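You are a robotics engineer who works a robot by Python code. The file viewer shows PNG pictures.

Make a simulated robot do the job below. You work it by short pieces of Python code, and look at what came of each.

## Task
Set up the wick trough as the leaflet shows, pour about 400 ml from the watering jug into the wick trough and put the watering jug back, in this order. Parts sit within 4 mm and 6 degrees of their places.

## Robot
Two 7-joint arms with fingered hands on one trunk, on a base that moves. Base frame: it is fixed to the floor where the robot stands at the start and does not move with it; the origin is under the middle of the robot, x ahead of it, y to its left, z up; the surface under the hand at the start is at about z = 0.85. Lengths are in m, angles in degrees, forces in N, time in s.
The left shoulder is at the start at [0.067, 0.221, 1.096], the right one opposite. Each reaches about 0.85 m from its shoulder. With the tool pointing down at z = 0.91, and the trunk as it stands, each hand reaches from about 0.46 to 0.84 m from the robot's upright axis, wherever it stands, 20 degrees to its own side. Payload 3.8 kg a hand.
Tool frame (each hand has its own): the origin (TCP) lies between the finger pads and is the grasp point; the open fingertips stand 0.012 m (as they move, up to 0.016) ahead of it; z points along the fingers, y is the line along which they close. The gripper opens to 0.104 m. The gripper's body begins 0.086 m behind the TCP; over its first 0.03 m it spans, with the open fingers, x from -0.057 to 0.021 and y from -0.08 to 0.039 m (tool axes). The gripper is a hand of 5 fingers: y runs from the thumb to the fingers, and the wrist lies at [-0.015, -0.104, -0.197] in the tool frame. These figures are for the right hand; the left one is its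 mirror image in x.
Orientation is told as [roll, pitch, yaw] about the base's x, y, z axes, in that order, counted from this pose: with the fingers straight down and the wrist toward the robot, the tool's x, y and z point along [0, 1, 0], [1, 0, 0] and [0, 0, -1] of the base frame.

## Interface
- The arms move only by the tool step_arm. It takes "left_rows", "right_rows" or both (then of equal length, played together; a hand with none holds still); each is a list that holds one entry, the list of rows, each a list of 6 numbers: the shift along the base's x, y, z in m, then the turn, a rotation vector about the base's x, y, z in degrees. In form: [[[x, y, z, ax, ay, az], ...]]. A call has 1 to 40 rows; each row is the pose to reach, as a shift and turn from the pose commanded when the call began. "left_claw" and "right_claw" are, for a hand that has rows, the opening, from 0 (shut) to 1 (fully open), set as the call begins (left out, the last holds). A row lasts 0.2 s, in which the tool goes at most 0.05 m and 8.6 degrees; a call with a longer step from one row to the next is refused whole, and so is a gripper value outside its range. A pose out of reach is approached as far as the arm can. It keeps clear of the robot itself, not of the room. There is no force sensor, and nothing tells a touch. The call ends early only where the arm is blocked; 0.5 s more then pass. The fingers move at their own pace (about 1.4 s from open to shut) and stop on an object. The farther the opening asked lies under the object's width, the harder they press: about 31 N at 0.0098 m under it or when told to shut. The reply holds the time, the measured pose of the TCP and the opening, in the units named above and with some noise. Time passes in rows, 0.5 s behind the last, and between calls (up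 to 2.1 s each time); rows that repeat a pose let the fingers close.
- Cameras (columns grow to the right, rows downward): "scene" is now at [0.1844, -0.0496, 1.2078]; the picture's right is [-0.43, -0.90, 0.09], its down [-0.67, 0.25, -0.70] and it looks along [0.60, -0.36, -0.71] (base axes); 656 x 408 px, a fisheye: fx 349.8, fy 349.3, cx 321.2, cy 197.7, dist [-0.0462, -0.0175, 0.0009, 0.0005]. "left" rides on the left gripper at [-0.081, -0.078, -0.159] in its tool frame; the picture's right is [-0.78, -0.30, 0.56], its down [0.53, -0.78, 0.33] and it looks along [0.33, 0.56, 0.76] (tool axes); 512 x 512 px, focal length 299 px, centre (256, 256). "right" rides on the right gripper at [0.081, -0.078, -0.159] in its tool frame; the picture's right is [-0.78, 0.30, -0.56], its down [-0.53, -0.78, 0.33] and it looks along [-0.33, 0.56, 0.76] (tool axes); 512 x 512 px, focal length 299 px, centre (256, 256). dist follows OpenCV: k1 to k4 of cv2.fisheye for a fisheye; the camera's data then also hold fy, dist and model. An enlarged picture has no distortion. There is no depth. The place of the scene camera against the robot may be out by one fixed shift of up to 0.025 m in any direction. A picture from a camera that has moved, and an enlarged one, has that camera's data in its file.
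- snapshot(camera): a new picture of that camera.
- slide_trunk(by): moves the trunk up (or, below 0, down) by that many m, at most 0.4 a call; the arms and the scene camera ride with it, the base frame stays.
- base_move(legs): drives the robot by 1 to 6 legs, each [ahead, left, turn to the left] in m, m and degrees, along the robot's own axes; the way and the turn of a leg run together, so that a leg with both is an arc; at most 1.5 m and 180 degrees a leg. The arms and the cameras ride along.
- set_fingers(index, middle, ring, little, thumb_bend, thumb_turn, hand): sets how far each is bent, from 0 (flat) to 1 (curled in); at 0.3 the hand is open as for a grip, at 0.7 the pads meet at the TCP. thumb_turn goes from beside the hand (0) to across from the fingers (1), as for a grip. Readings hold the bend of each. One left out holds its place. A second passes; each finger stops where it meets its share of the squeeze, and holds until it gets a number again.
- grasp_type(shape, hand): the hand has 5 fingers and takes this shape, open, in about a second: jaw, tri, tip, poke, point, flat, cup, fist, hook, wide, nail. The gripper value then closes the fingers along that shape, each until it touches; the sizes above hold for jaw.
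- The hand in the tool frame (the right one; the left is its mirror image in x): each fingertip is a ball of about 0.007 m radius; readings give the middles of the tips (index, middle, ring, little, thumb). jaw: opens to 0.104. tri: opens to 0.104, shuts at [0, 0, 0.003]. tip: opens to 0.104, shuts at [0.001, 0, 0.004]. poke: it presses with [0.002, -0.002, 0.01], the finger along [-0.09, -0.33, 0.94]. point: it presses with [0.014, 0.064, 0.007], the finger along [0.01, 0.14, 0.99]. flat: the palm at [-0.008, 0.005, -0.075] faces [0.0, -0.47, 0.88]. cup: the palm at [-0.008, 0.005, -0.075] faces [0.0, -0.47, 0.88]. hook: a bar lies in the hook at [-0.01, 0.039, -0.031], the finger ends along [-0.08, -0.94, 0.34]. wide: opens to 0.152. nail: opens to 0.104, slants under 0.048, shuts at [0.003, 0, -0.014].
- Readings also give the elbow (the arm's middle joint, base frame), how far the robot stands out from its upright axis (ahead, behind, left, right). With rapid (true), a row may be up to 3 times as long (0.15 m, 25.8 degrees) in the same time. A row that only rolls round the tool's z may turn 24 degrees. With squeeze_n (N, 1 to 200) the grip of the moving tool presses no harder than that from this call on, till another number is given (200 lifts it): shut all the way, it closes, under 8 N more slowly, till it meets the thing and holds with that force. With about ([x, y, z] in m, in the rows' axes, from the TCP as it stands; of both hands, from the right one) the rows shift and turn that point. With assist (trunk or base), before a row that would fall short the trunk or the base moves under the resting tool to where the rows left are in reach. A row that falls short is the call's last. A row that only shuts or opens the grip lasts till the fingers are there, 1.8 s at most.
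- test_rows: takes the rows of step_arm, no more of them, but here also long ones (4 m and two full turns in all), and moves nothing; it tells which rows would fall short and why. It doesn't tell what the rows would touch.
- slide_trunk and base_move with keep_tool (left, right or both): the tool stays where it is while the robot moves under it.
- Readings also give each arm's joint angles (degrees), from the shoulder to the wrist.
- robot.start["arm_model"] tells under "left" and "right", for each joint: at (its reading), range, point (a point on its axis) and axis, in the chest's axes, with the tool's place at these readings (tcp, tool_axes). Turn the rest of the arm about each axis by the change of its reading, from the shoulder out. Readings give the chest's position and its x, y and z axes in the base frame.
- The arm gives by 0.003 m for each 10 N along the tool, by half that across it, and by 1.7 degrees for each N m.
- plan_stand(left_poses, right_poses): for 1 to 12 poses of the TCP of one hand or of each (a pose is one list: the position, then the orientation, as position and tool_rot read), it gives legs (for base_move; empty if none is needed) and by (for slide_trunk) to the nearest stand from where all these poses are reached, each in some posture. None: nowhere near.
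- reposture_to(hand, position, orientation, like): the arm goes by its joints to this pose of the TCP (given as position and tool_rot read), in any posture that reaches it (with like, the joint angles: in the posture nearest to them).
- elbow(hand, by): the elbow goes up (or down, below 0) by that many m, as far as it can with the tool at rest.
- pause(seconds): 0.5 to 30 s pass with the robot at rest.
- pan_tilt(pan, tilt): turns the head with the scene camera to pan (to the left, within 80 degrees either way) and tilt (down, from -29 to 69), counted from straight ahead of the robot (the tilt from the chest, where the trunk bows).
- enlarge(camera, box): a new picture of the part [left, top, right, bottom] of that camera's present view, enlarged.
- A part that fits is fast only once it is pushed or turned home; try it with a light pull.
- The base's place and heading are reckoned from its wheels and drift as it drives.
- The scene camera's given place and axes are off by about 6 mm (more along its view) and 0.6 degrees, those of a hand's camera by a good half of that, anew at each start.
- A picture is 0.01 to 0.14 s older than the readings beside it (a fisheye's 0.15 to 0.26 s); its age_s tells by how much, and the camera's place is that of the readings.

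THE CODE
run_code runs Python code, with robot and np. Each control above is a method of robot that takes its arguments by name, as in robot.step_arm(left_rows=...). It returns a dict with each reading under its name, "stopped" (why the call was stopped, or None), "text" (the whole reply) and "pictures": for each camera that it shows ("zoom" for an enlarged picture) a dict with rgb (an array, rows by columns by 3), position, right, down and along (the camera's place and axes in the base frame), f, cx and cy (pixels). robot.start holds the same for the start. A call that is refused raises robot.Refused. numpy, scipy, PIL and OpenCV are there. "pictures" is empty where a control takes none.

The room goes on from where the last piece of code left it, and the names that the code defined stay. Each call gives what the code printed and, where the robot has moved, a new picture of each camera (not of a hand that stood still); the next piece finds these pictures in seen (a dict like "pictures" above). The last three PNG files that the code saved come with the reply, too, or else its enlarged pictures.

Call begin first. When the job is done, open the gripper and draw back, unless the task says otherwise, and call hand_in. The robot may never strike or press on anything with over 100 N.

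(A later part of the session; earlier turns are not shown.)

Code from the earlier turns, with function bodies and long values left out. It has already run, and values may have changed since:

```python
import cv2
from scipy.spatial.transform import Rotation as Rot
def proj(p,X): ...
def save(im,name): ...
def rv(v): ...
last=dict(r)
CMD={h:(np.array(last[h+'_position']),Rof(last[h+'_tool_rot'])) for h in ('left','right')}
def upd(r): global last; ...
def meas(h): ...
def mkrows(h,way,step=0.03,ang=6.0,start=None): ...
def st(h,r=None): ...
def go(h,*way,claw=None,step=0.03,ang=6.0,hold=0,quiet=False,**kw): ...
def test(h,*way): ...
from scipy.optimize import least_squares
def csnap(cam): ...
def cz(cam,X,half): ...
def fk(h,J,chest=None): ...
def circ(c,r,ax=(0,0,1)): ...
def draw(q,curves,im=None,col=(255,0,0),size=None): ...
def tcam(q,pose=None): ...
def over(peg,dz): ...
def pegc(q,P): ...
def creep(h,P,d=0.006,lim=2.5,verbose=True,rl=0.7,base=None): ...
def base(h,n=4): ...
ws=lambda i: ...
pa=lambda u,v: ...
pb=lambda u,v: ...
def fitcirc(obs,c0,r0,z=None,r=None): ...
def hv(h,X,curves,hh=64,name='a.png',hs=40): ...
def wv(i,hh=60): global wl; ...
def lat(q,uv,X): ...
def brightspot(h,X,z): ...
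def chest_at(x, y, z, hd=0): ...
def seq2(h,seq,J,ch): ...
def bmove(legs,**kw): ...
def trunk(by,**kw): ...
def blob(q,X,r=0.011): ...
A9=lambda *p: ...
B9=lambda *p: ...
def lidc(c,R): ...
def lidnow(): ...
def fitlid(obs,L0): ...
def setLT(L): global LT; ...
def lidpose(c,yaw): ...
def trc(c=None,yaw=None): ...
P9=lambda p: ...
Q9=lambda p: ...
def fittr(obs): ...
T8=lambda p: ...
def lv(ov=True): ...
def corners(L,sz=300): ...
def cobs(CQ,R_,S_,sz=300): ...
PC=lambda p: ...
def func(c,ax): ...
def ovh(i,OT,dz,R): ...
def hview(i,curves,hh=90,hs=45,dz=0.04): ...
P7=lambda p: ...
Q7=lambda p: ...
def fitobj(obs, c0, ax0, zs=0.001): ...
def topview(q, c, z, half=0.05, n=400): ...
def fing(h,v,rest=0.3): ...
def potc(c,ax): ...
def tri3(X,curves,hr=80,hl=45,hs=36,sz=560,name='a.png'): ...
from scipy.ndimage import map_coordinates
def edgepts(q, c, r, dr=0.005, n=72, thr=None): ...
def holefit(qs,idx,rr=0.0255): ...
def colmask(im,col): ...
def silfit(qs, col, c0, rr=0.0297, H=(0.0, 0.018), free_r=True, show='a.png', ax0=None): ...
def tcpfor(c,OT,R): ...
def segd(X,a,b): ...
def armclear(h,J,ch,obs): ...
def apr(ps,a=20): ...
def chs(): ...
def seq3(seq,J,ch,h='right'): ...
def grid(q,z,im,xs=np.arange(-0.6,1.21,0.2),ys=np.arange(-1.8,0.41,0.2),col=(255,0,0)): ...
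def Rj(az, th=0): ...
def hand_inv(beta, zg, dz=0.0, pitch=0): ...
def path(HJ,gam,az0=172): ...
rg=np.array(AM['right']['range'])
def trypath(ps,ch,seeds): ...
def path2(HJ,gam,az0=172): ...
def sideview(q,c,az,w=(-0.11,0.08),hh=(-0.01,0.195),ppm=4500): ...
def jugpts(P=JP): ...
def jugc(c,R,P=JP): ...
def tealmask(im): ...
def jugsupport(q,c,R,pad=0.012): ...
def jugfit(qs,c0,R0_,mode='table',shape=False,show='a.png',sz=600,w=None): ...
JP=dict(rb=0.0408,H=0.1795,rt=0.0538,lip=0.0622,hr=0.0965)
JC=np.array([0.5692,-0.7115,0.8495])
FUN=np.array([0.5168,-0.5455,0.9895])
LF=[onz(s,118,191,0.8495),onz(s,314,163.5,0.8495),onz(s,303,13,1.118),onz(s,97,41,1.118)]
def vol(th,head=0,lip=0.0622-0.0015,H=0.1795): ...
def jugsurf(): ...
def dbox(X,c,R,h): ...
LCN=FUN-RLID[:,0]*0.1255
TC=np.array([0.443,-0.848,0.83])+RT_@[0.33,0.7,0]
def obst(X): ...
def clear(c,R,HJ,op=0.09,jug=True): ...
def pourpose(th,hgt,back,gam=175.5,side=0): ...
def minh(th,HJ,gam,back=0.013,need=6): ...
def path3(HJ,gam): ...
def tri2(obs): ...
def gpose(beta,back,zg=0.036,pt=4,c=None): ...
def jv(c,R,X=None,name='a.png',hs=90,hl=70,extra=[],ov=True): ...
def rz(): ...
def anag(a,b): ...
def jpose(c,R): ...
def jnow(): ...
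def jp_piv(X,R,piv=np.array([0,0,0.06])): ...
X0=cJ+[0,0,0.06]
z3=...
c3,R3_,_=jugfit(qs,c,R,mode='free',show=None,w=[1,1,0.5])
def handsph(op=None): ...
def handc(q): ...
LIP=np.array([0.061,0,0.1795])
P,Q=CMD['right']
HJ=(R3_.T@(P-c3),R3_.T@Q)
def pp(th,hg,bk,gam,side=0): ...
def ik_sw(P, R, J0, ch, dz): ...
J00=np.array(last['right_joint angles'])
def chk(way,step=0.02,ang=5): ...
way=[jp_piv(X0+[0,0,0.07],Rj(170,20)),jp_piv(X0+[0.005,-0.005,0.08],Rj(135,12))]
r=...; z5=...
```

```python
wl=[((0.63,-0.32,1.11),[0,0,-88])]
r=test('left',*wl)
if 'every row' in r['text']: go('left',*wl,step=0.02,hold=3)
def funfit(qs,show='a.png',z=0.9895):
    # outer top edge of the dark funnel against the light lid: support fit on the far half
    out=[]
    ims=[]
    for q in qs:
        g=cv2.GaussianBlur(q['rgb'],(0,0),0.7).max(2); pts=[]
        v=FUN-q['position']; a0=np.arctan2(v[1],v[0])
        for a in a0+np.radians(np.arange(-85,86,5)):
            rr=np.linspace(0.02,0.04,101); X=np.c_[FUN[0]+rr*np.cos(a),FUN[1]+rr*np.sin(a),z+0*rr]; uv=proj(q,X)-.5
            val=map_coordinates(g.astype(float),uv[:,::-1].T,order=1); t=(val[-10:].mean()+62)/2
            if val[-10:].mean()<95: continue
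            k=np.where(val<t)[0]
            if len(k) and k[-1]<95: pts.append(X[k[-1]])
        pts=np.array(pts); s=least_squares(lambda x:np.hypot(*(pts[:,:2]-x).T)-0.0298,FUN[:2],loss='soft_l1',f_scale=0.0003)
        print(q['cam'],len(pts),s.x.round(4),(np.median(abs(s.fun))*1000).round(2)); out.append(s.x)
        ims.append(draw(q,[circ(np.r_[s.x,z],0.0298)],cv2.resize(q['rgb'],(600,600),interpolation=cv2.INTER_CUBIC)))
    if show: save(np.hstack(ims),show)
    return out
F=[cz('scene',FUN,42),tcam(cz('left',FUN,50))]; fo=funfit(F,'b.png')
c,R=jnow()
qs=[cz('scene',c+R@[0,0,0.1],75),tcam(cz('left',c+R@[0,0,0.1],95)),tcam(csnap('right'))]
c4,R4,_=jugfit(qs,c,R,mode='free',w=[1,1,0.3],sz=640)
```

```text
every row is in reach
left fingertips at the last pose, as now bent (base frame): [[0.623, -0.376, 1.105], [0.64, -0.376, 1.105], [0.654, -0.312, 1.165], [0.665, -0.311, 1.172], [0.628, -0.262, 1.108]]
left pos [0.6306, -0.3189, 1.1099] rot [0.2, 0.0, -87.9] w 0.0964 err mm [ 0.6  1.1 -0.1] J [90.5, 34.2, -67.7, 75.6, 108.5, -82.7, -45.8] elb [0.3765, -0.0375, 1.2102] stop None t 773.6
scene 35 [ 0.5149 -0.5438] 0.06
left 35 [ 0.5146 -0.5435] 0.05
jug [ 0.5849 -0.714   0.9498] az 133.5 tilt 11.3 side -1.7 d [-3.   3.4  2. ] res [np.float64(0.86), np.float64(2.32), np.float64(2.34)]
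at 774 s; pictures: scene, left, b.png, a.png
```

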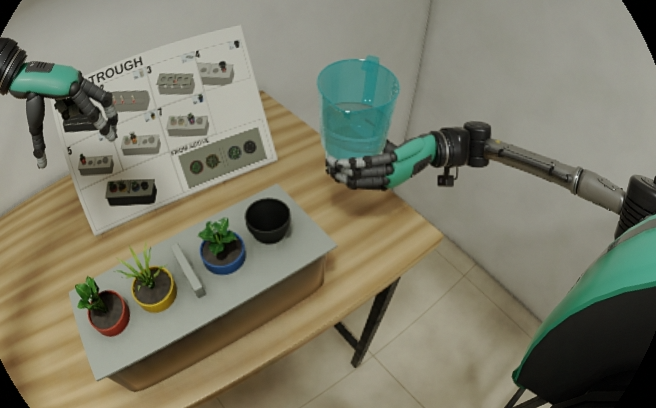

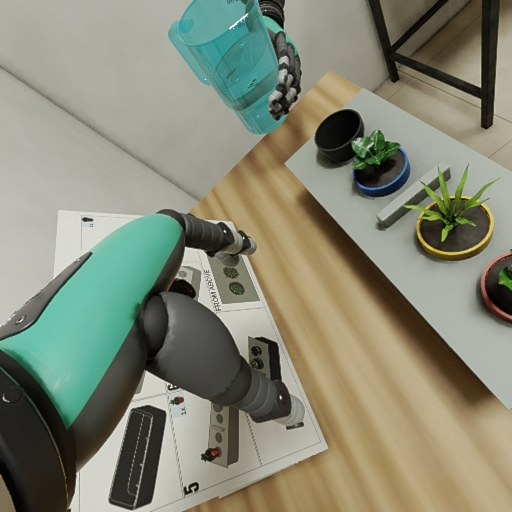

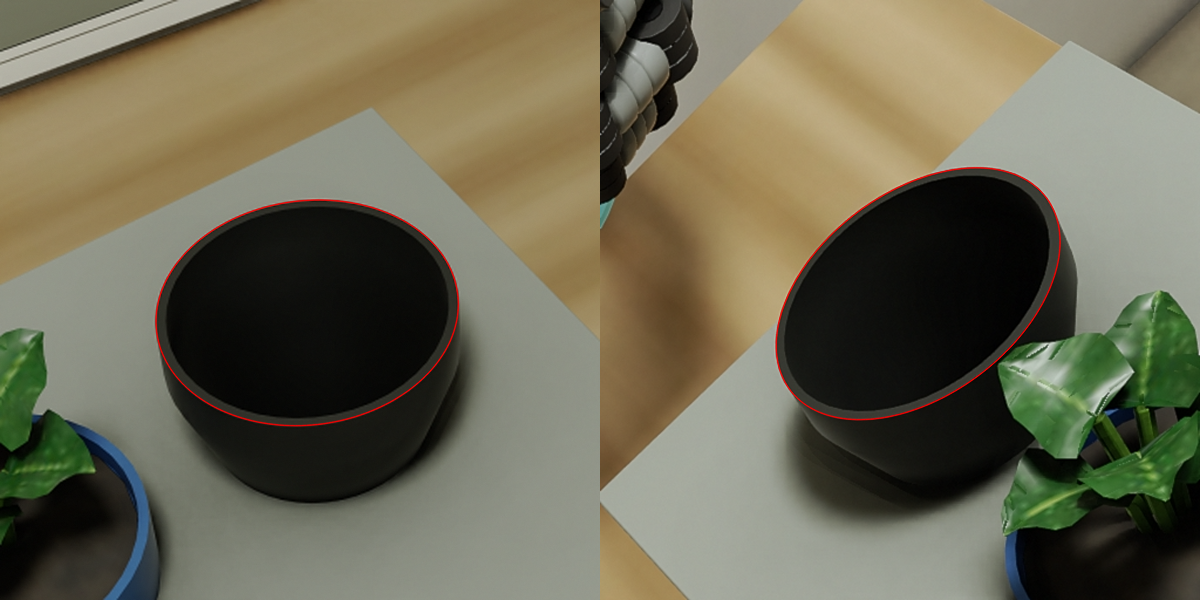

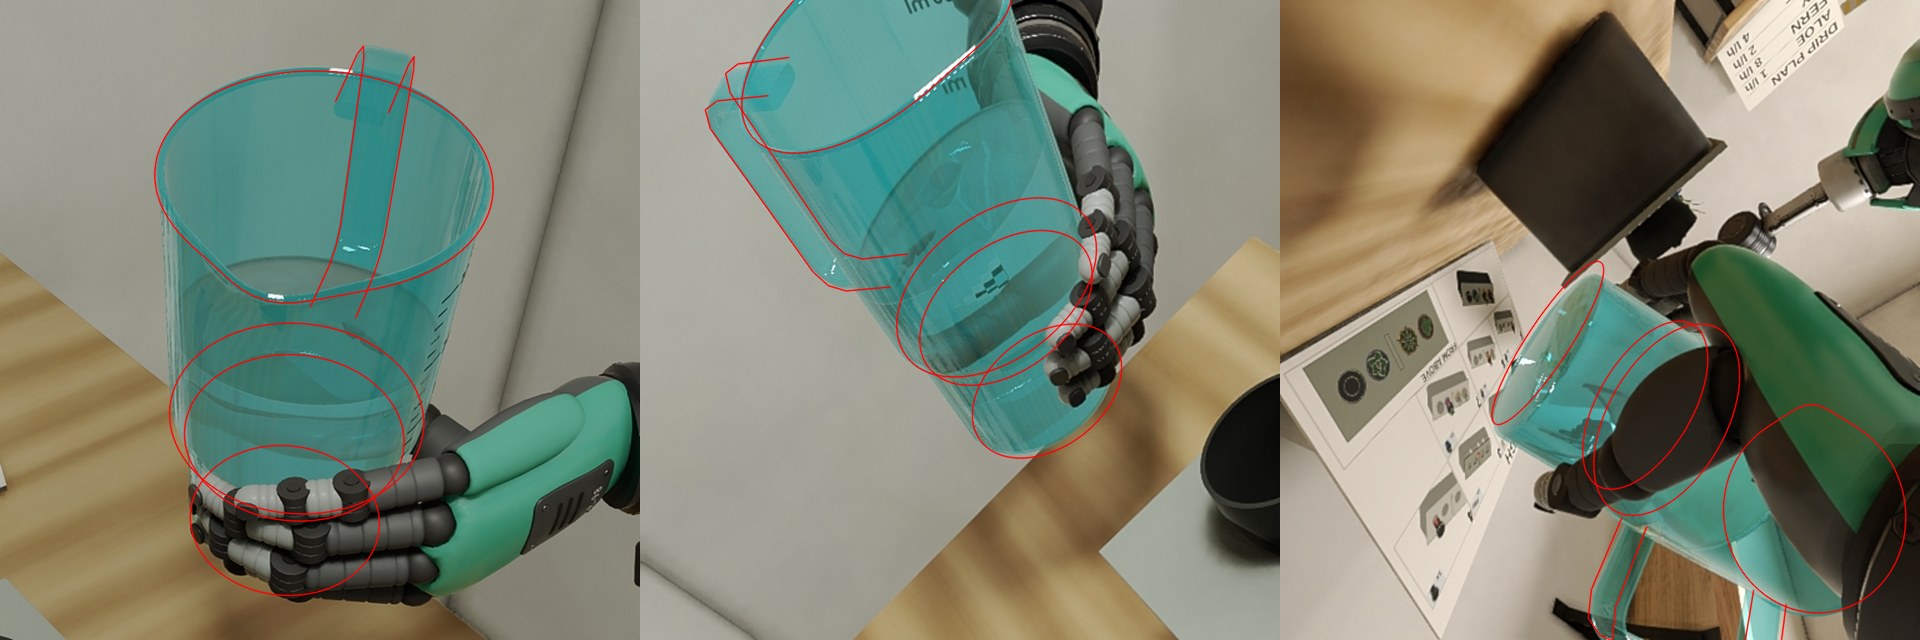

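```python
dF=np.r_[np.mean(fo,0)-FUN[:2],0]; print(dF)
FUN=FUN+dF; LCN=LCN+dF; TC=TC+dF; JC=JC+dF; LF=[p+dF for p in LF]
GAM=118
way=[pp(26,0.10,0.075,124),pp(32,0.07,0.05,GAM),pp(38,0.045,0.03,GAM)]
print(chk(way)); r=test('right',*way,pp(48,0.02,0.013,GAM),pp(70,0.015,0.012,GAM))
def pv(name='a.png',hs=70,hl=85,ov=True,sz=800,X=None):
    c,R=jnow(); X=FUN+np.array([0.012,-0.025,0.045]) if X is None else X
    qs=[cz('scene',X,hs),tcam(cz('left',X,hl))]
    save(np.hstack([draw(q,(jugc(c,R)[3:] if ov else []),cv2.resize(q['rgb'],(sz,sz),interpolation=cv2.INTER_CUBIC)) for q in qs]),name); return qs
if 'every row' in r['text']:
    go('right',*way,step=0.005,ang=1.2,hold=6)
    qs=pv(hs=85,hl=105,X=FUN+[0.025,-0.055,0.05])
```

```text
[-0.002   0.0019  0.    ]
{'lid': (16, 'fing'), 'trough': (22, 'fing'), 'fun': (36, 'jug')}
every row is in reach
right fingertips at the last pose, as now bent (base frame): [[0.61, -0.669, 0.974], [0.603, -0.656, 0.979], [0.592, -0.641, 0.979], [0.566, -0.633, 0.971], [0.608, -0.699, 1.06]]
right pos [0.6033, -0.682, 0.9617] rot [-97.4, 37.8, 105.9] w 0.0808 err mm [-1.3 -1.3  0.2] J [14.7, 82.8, -38.9, 106.1, -3.7, 26.9, -57.4] elb [0.1555, -0.9065, 1.1643] stop None t 781.3
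at 782 s; pictures: scene, right, a.png
```

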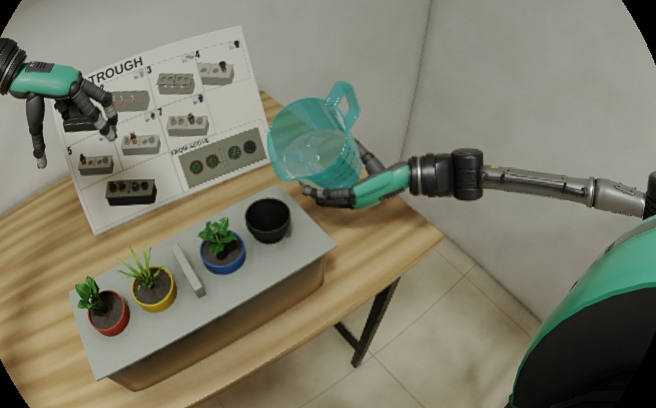

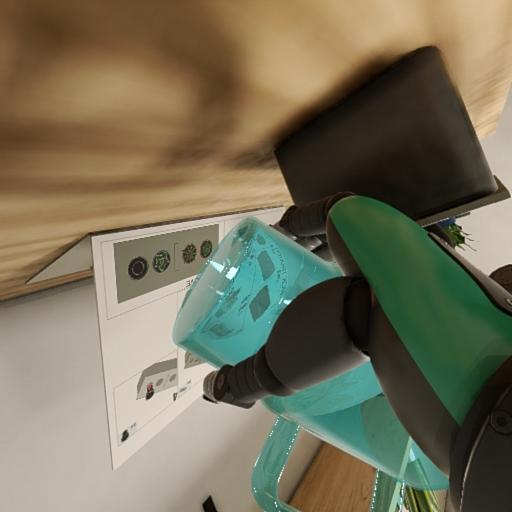

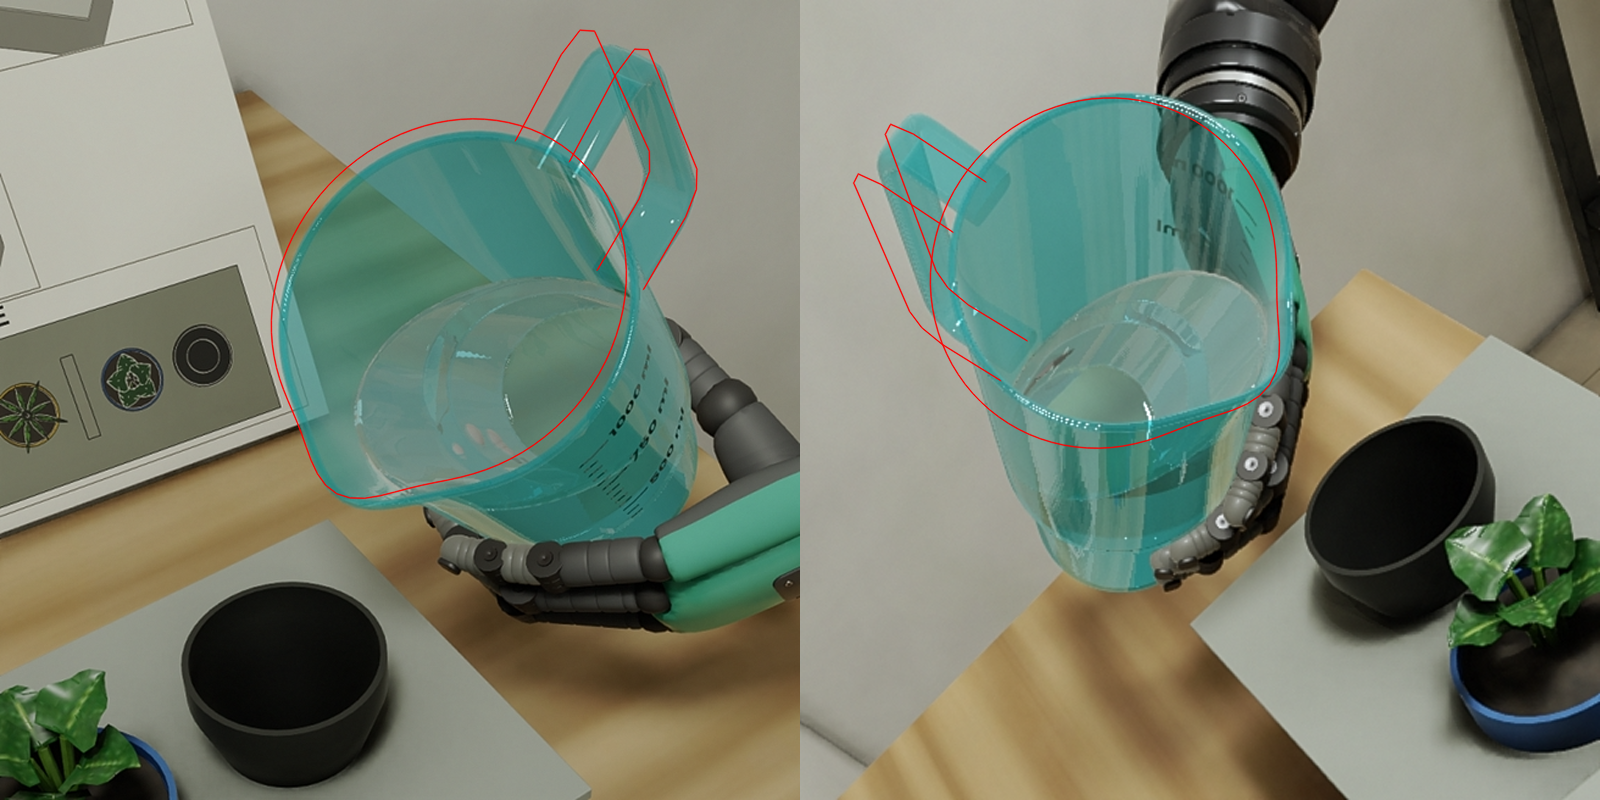

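```python
def rimcurve(c,R,lip=None,wd=17.,n=120,rt=0.0526,dz=0.0):
    ph=np.arange(n)*2*np.pi/n; d=np.degrees((ph+np.pi)%(2*np.pi)-np.pi); b=np.exp(-(d/wd)**2); rr=rt+((lip or 0.0598)-0.0526)*b
    return c+np.c_[rr*np.cos(ph),rr*np.sin(ph),0.1785+dz*b]@R.T
def rimfit(qs,c,R,iters=(0.007,0.004,0.002,0.0015),show='a.png',shape=False,sz=800,verbose=True):
    piv=np.array([0,0,0.18]); x=np.zeros(10)
    def un(x): R_=rv(np.degrees(x[3:6]))@R; return c+R@piv+x[:3]-R_@piv,R_
    def cur(x): return rimcurve(*un(x),lip=RS[0]+x[6],wd=RS[1]+x[7]*1000,rt=RS[2]+x[8],dz=RS[3]+x[9])
    Fs=[]
    for q in qs:
        im=cv2.GaussianBlur(q['rgb'],(0,0),0.8).astype(float)+8; Fs.append(np.log(im[...,2]/im[...,0])+0.5*np.log(im[...,1]/im[...,0]))
    for rng_ in iters:
        obs=[]; X=cur(x)
        for q,F_ in zip(qs,Fs):
            uv=proj(q,X); t=np.roll(uv,-1,0)-np.roll(uv,1,0); t/=np.linalg.norm(t,axis=1)[:,None]; nn=np.c_[-t[:,1],t[:,0]]
            ppm=q['f']/np.linalg.norm(X.mean(0)-q['position']); ss=np.linspace(-rng_,rng_,41)*ppm
            def smp(o): p=uv[:,None]+nn[:,None]*(ss+o)[None,:,None]-.5; return map_coordinates(F_,[p[...,1],p[...,0]],order=1,mode='nearest')
            w_=0.0024*ppm; m=(smp(-.0005*ppm)+smp(0)+smp(.0005*ppm))/3; rid=m-np.maximum(smp(-w_),smp(w_))*0.7-np.minimum(smp(-w_),smp(w_))*0.3
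            k=rid.argmax(1); st_=rid.max(1); ok=(st_>0.08)&(k>0)&(k<40)&(uv.min(1)>4)&(uv.max(1)<F_.shape[0]-4)
            obs.append((q,ok,uv+nn*ss[k][:,None],nn,ppm))
        def f(x):
            X=cur(x); return np.r_[np.concatenate([(((proj(q,X)-p)*nn).sum(1)/ppm*1000)[ok] for q,ok,p,nn,ppm in obs]),x[6:]*(100 if shape else 1e5),x[3:6]*5]
        s=least_squares(f,x,loss='cauchy',f_scale=0.4,x_scale=[.001]*3+[.01]*3+[.001]*4); x=s.x
    c_,R_=un(x); L=c_+R_@LIP
    if verbose: print('az',round((np.degrees(np.arctan2(R_[1,1],R_[0,1]))-90)%360,1),'tilt',round(np.degrees(np.arctan2(-R_[2,0],R_[2,2])),1),'side',round(np.degrees(np.arcsin(R_[2,1])),1),'lip fwd,left,up mm',((L-FUN)@Rj(GAM)*1000).round(1),'n',[int(o[1].sum()) for o in obs],'res',np.median(abs(s.fun)).round(2),(x[6:]*1000).round(1) if shape else '')
    if show: save(np.hstack([draw(q,jugc(c_,R_)[:3]+jugc(c_,R_)[4:]+[cur(x)],cv2.resize(q['rgb'],(sz,sz),interpolation=cv2.INTER_CUBIC)) for q in qs]),show)
    return c_,R_,x
RS=[0.0598,17.,0.0526,0.0]
c,R=jnow(); c5,R5,x=rimfit(qs,c+R[:,1]*0.004,R,shape=True)
RS=[RS[0]+x[6],RS[1]+x[7]*1000,RS[2]+x[8],RS[3]+x[9]]; print(RS)
z6=rz(); save(np.hstack([cv2.resize(x_,(640,640)) for x_ in (anag(z5,z6),anag(z3,z6))]),'b.png')
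```

```text
az 117.9 tilt 37.8 side -3.8 lip fwd,left,up mm [-26.7   3.   45. ] n [120, 105] res 0.17 [ 1.2  1.8 -0.4 -0.9]
[np.float64(0.06102824816818078), np.float64(18.752222140851693), np.float64(0.052213539586048505), np.float64(-0.0008588988953655759)]
at 782 s; pictures: a.png, b.png
```

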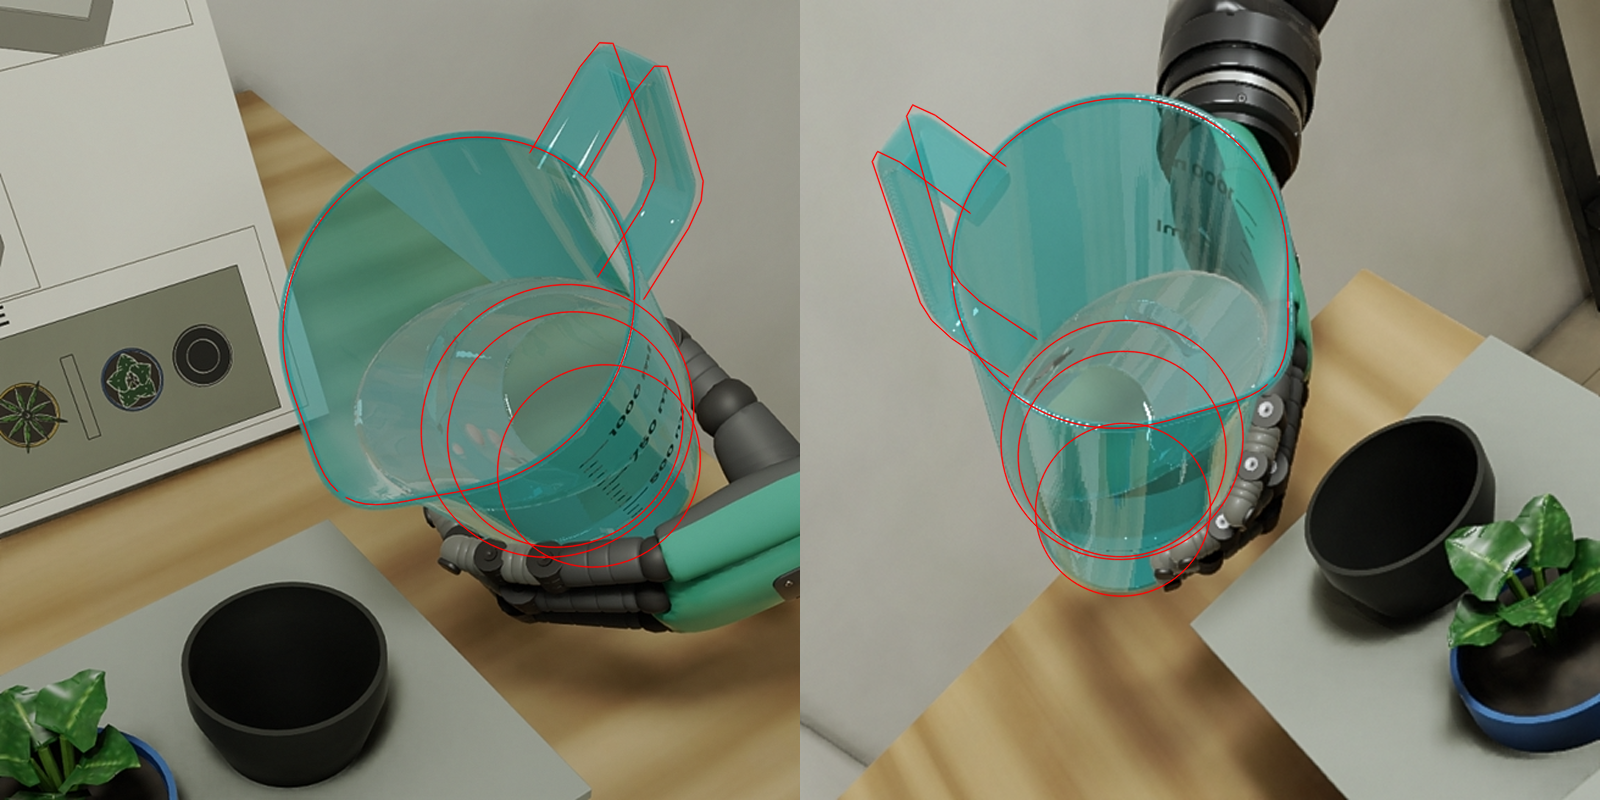

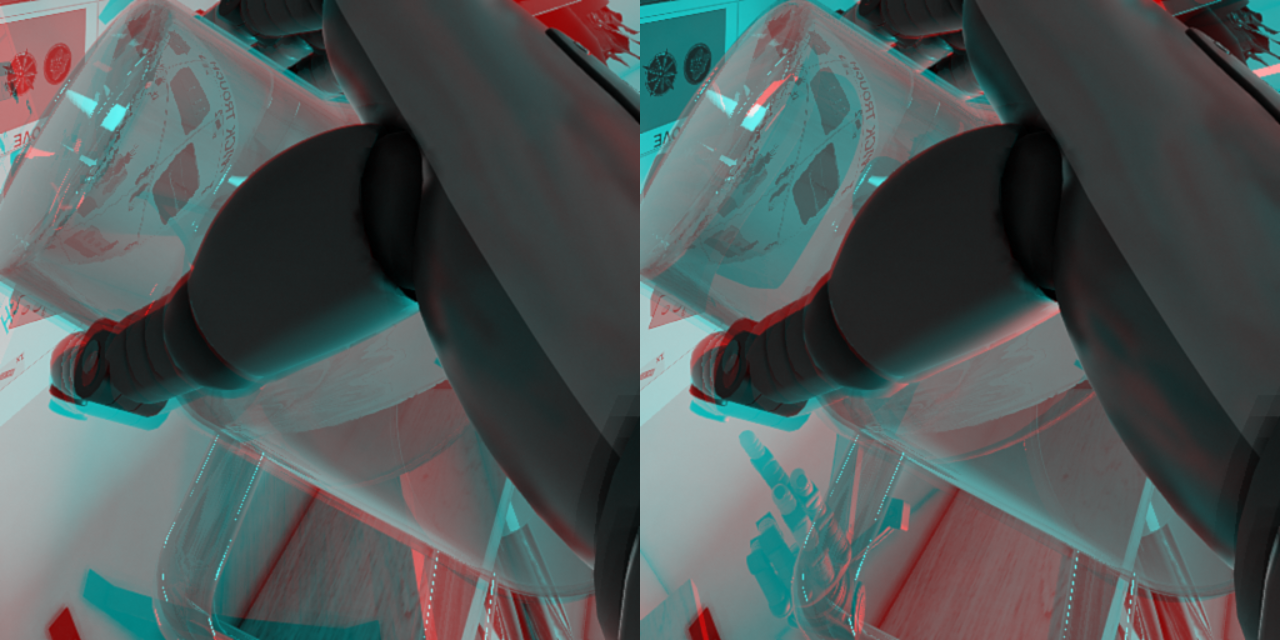

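```python
LIP=np.array([0.0615,0,0.178])
def setHJ(c,R):
    global HJ
    P,Q=CMD['right']; HJ=(R.T@(P-c),R.T@Q)
setHJ(c5,R5); print(HJ[0].round(4))
way=[pp(40,0.036,0.022,GAM),pp(43,0.026,0.014,GAM)]
print(chk(way,0.005,2)); 
for th,hg in [(47,0.02),(50,0.018),(55,0.016),(68,0.015)]: print(th,clear(*pourpose(th,hg,0.012,GAM),HJ))
r=test('right',*way)
if 'every row' in r['text']:
    go('right',*way,step=0.003,ang=0.8,hold=6)
    qs=pv(hs=85,hl=105,X=FUN+[0.02,-0.045,0.04],ov=False)
    c5,R5,x=rimfit(qs,*jnow())
```

```text
[-0.0015 -0.0134  0.0374]
{'lid': (10, 'fing'), 'trough': (16, 'fing'), 'fun': (14, 'jug'), 'table': (50, 'jug')}
47 {'lid': (13, 'fing'), 'trough': (18, 'fing'), 'fun': (10, 'jug')}
50 {'lid': (16, 'fing'), 'trough': (21, 'fing'), 'fun': (10, 'jug')}
55 {'lid': (20, 'fing'), 'trough': (26, 'fing'), 'fun': (10, 'jug')}
68 {'lid': (33, 'fing'), 'trough': (39, 'fing'), 'fun': (14, 'jug')}
every row is in reach
right fingertips at the last pose, as now bent (base frame): [[0.594, -0.647, 0.921], [0.591, -0.637, 0.934], [0.581, -0.624, 0.941], [0.555, -0.615, 0.946], [0.614, -0.708, 0.987]]
right pos [0.6004, -0.6747, 0.9563] rot [-94.0, 43.2, 108.1] w 0.0809 err mm [0.6 0.4 0.6] J [18.2, 84.3, -42.1, 109.4, -14.0, 21.7, -49.5] elb [0.1562, -0.9105, 1.1735] stop None t 785.2
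az 117.9 tilt 42.7 side -0.1 lip fwd,left,up mm [-14.7  -0.9  26.8] n [120, 111] res 0.15
at 785 s; pictures: scene, right, a.png
```

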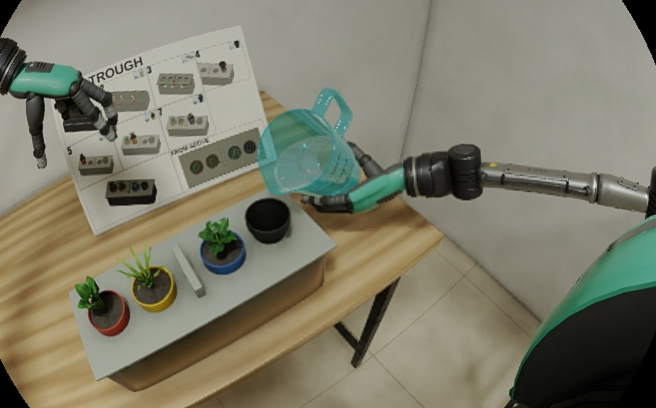

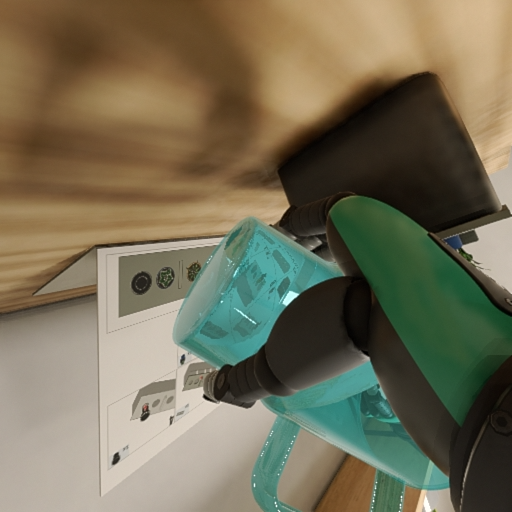

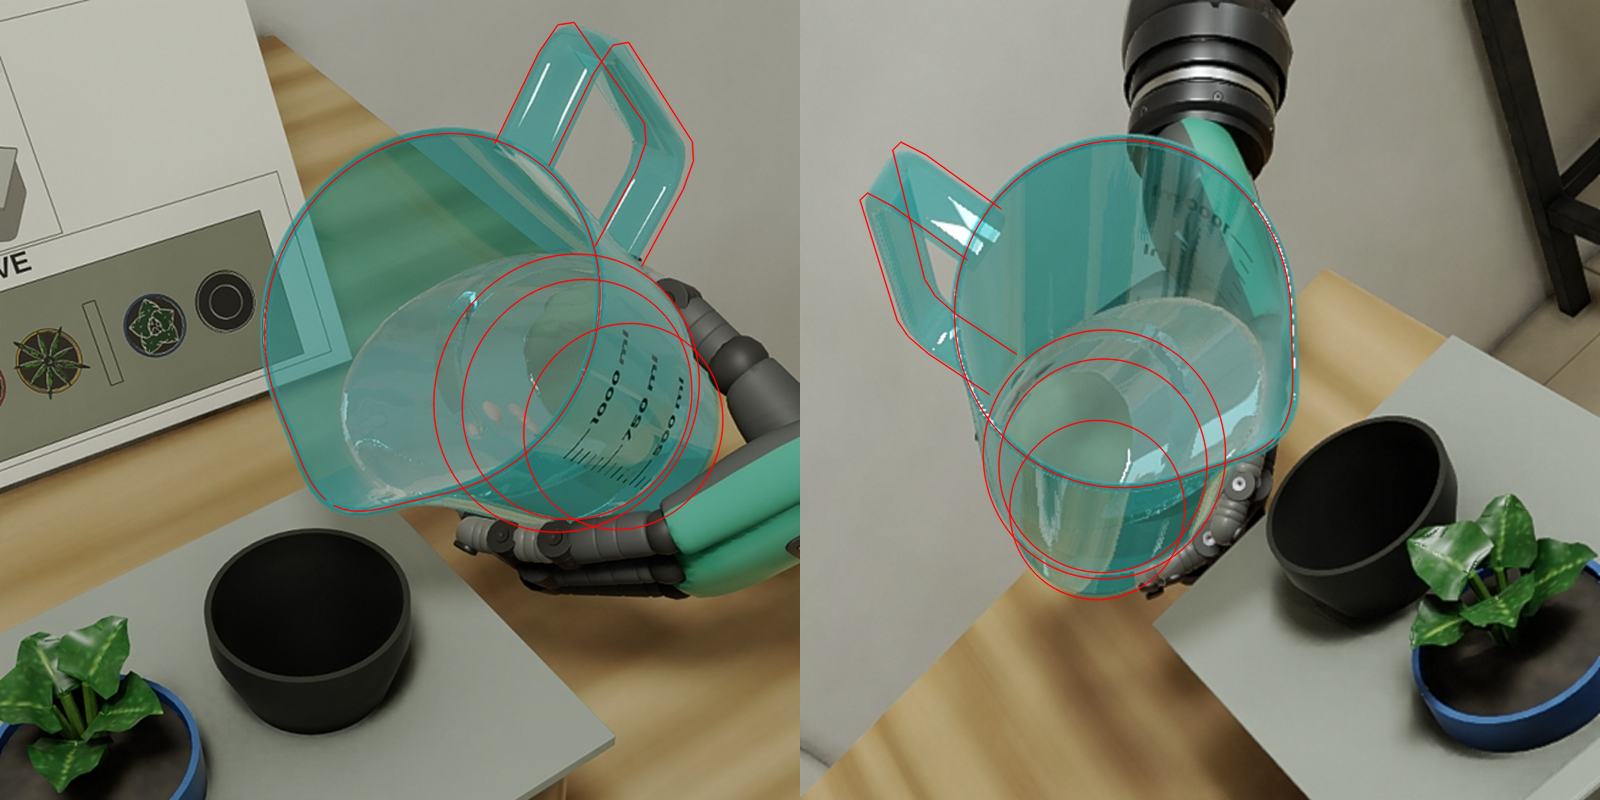

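```python
Pc=CMD['right']
r=upd(robot.elbow(hand='right',by=-0.06)); st('right')
way=[pp(45,0.022,0.010,GAM),pp(47,0.019,0.009,GAM)]
print(chk(way,0.005,2))
go('right',*way,step=0.003,ang=0.4,hold=6)
def look(name='a.png'):
    qs=pv(hs=85,hl=105,X=FUN+[0.02,-0.045,0.04],ov=False,name='c.png'); c_,R_,x=rimfit(qs,*jnow(),show=None)
    z=[cz('scene',FUN+[0,0,0.008],38),tcam(cz('left',FUN+[0,0,0.008],48))]
    save(np.hstack([cv2.resize(q['rgb'],(700,700),interpolation=cv2.INTER_CUBIC) for q in z]),name); return c_,R_,qs
c5,R5,qs=look()
```

```text
right pos [0.5986, -0.6756, 0.9557] rot [-93.9, 43.3, 108.2] w 0.081 err mm [-1.2 -0.5  0. ] J [-10.1, 72.5, -5.8, 110.1, -46.5, 27.8, -24.2] elb [0.1268, -0.8994, 1.112] stop None t 786.6
{'lid': (9, 'fing'), 'trough': (14, 'fing'), 'fun': (8, 'jug')}
right pos [0.5981, -0.6737, 0.9588] rot [-94.9, 47.3, 107.3] w 0.081 err mm [-1.2  0.3  0.1] J [-11.1, 74.5, -5.9, 111.8, -48.3, 24.6, -24.7] elb [0.1302, -0.9023, 1.1246] stop None t 790.1
az 118.0 tilt 46.8 side -0.2 lip fwd,left,up mm [-8.6 -0.  19.1] n [120, 116] res 0.15
at 790 s; pictures: scene, right, c.png, a.png
```

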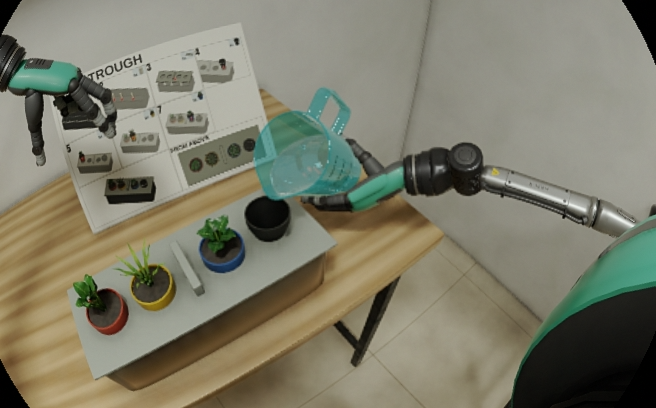

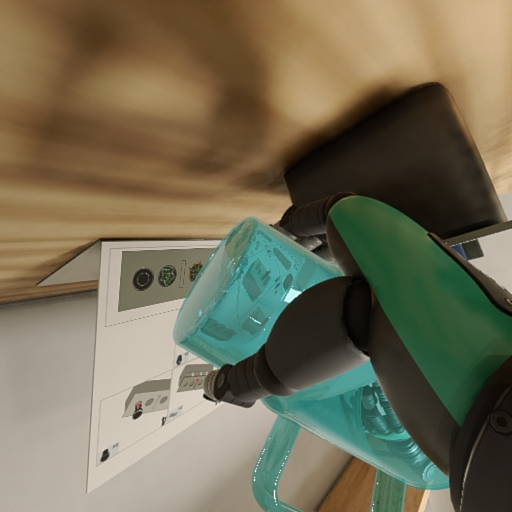

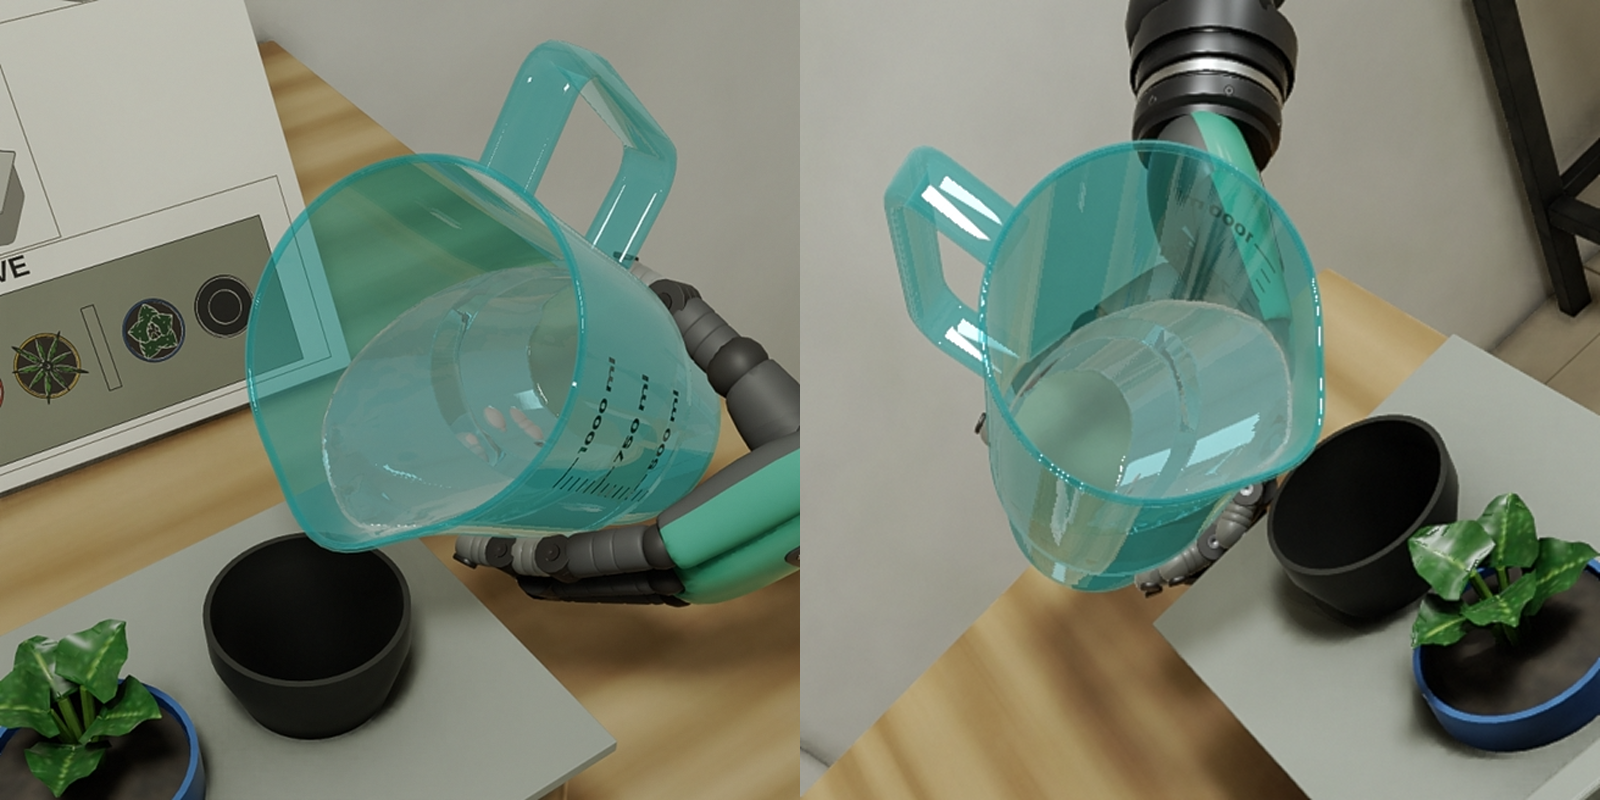

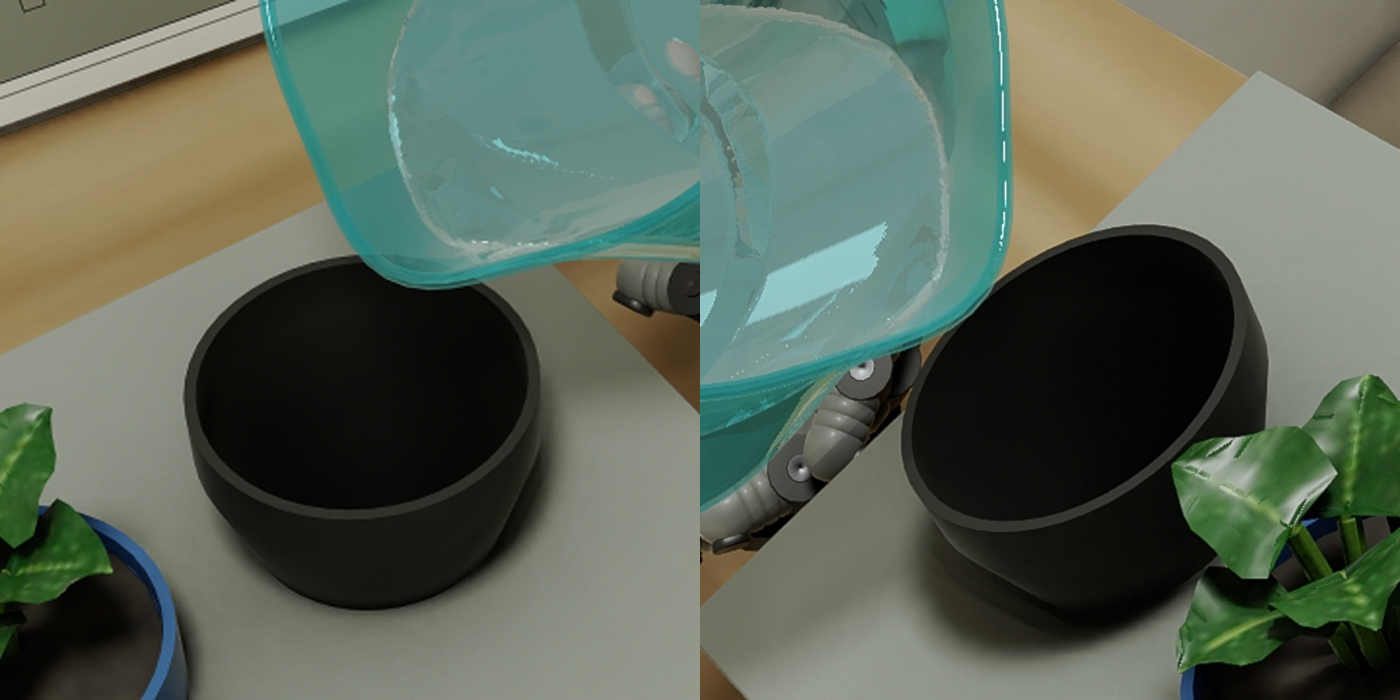

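```python
def zz2():
    z=[cz('scene',FUN+[0,0,0.008],38),tcam(cz('left',FUN+[0,0,0.008],48))]
    return [cv2.resize(q['rgb'],(600,600),interpolation=cv2.INTER_CUBIC) for q in z]
go('right',pp(49,0.018,0.009,GAM),step=0.003,ang=0.25,hold=3); i1=zz2()
go('right',pp(50.5,0.017,0.009,GAM),step=0.003,ang=0.2,hold=3); i2=zz2()
save(np.vstack([np.hstack(i1),np.hstack(i2)]),'a.png')
```

```text
right pos [0.5987, -0.6752, 0.9629] rot [-95.5, 49.1, 107.0] w 0.081 err mm [-1.3  0.3  0. ] J [-11.7, 75.9, -5.3, 112.5, -48.9, 23.5, -24.8] elb [0.1303, -0.9026, 1.1326] stop None t 792.4
right pos [0.5985, -0.6781, 0.9647] rot [-95.9, 50.7, 106.7] w 0.081 err mm [-2.1 -1.6 -1. ] J [-13.1, 77.2, -4.1, 113.2, -49.2, 22.5, -24.9] elb [0.1311, -0.9061, 1.139] stop None t 794.7
at 795 s; pictures: scene, right, a.png
```

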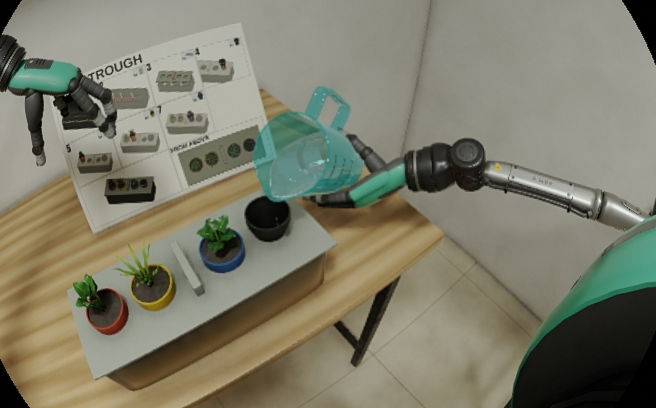

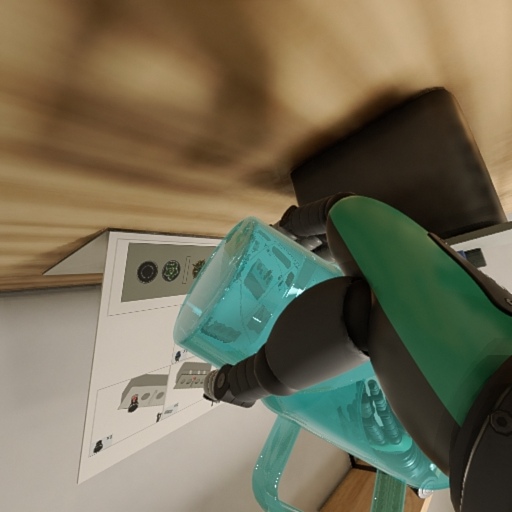

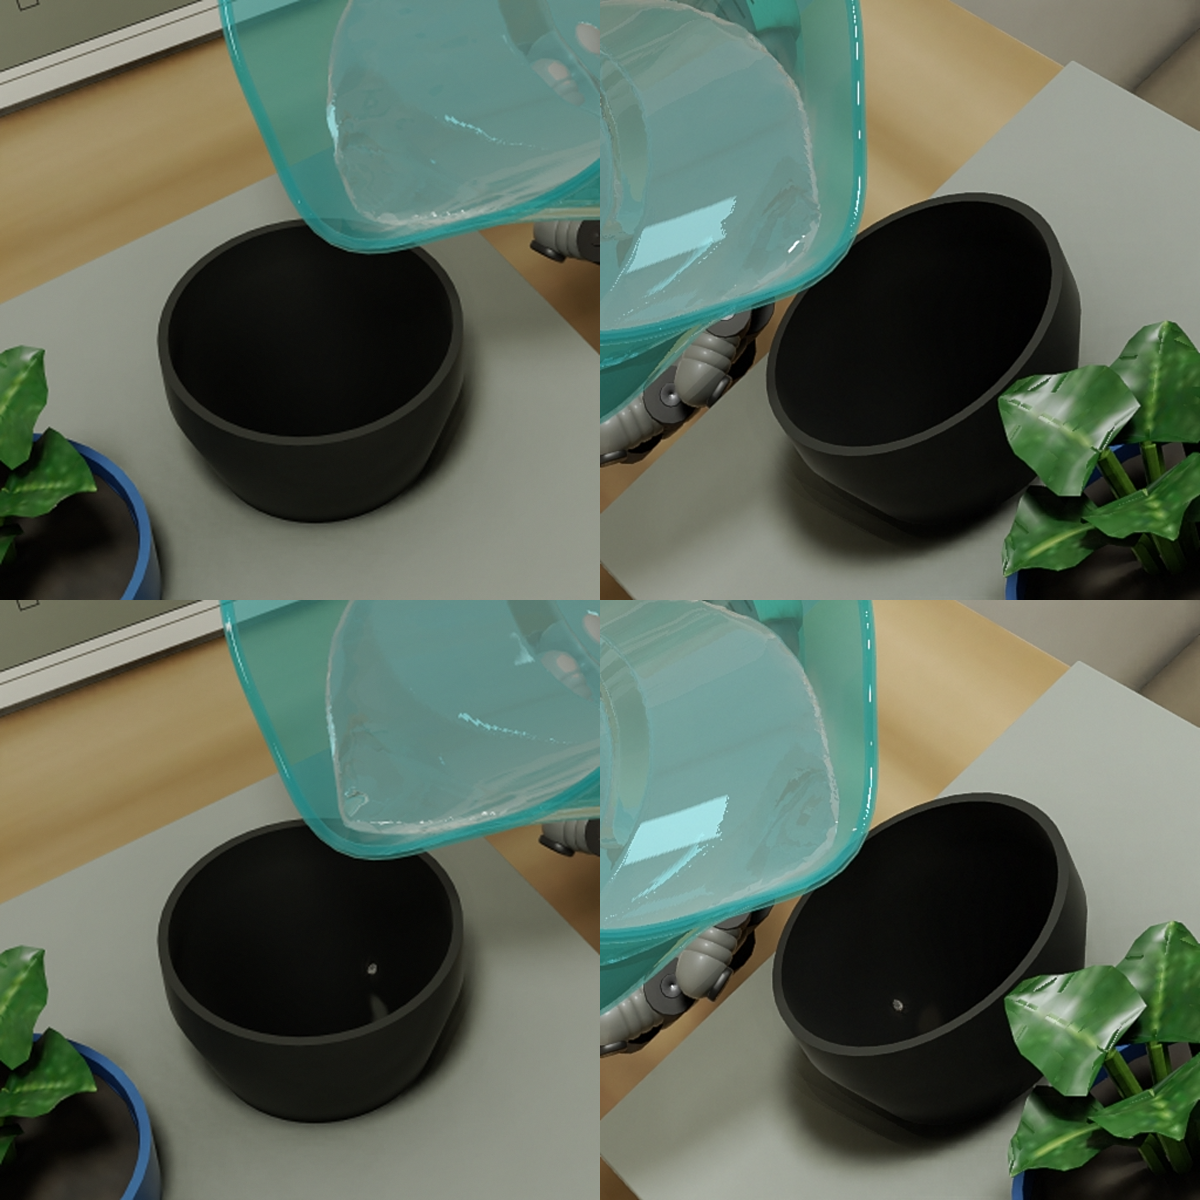

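```python
zq=[cz('scene',FUN+[0,0,0.008],38),tcam(cz('left',FUN+[0,0,0.008],48))]
try:
    X=tri2([(zq[0],(372*656/600,368*656/600)),(zq[1],(297*512/600,405*512/600))]); print('drop',((X-FUN)@Rj(GAM)*1000).round(1))
except Exception as ex: print(ex)
go('right',pp(51.8,0.017,0.006,GAM),step=0.001,ang=0.2,hold=2); i1=zz2()
go('right',pp(53,0.016,0.006,GAM),step=0.003,ang=0.2,hold=1); i2=zz2()
save(np.vstack([np.hstack(i1),np.hstack(i2)]),'a.png')
```

```text
drop [-17.4  -1.  -30. ]
right pos [0.5986, -0.6746, 0.9698] rot [-96.1, 52.0, 106.5] w 0.081 err mm [-1.  -0.   0.7] J [-13.6, 78.8, -4.0, 114.3, -49.8, 20.8, -24.3] elb [0.1323, -0.9094, 1.143] stop None t 796.8
right pos [0.5987, -0.6768, 0.9709] rot [-96.9, 53.0, 105.9] w 0.081 err mm [-1.2 -1.5 -0.4] J [-14.2, 79.3, -3.4, 114.6, -50.1, 20.2, -24.6] elb [0.1308, -0.9052, 1.1475] stop None t 800.2
at 802 s; pictures: scene, right, a.png
```

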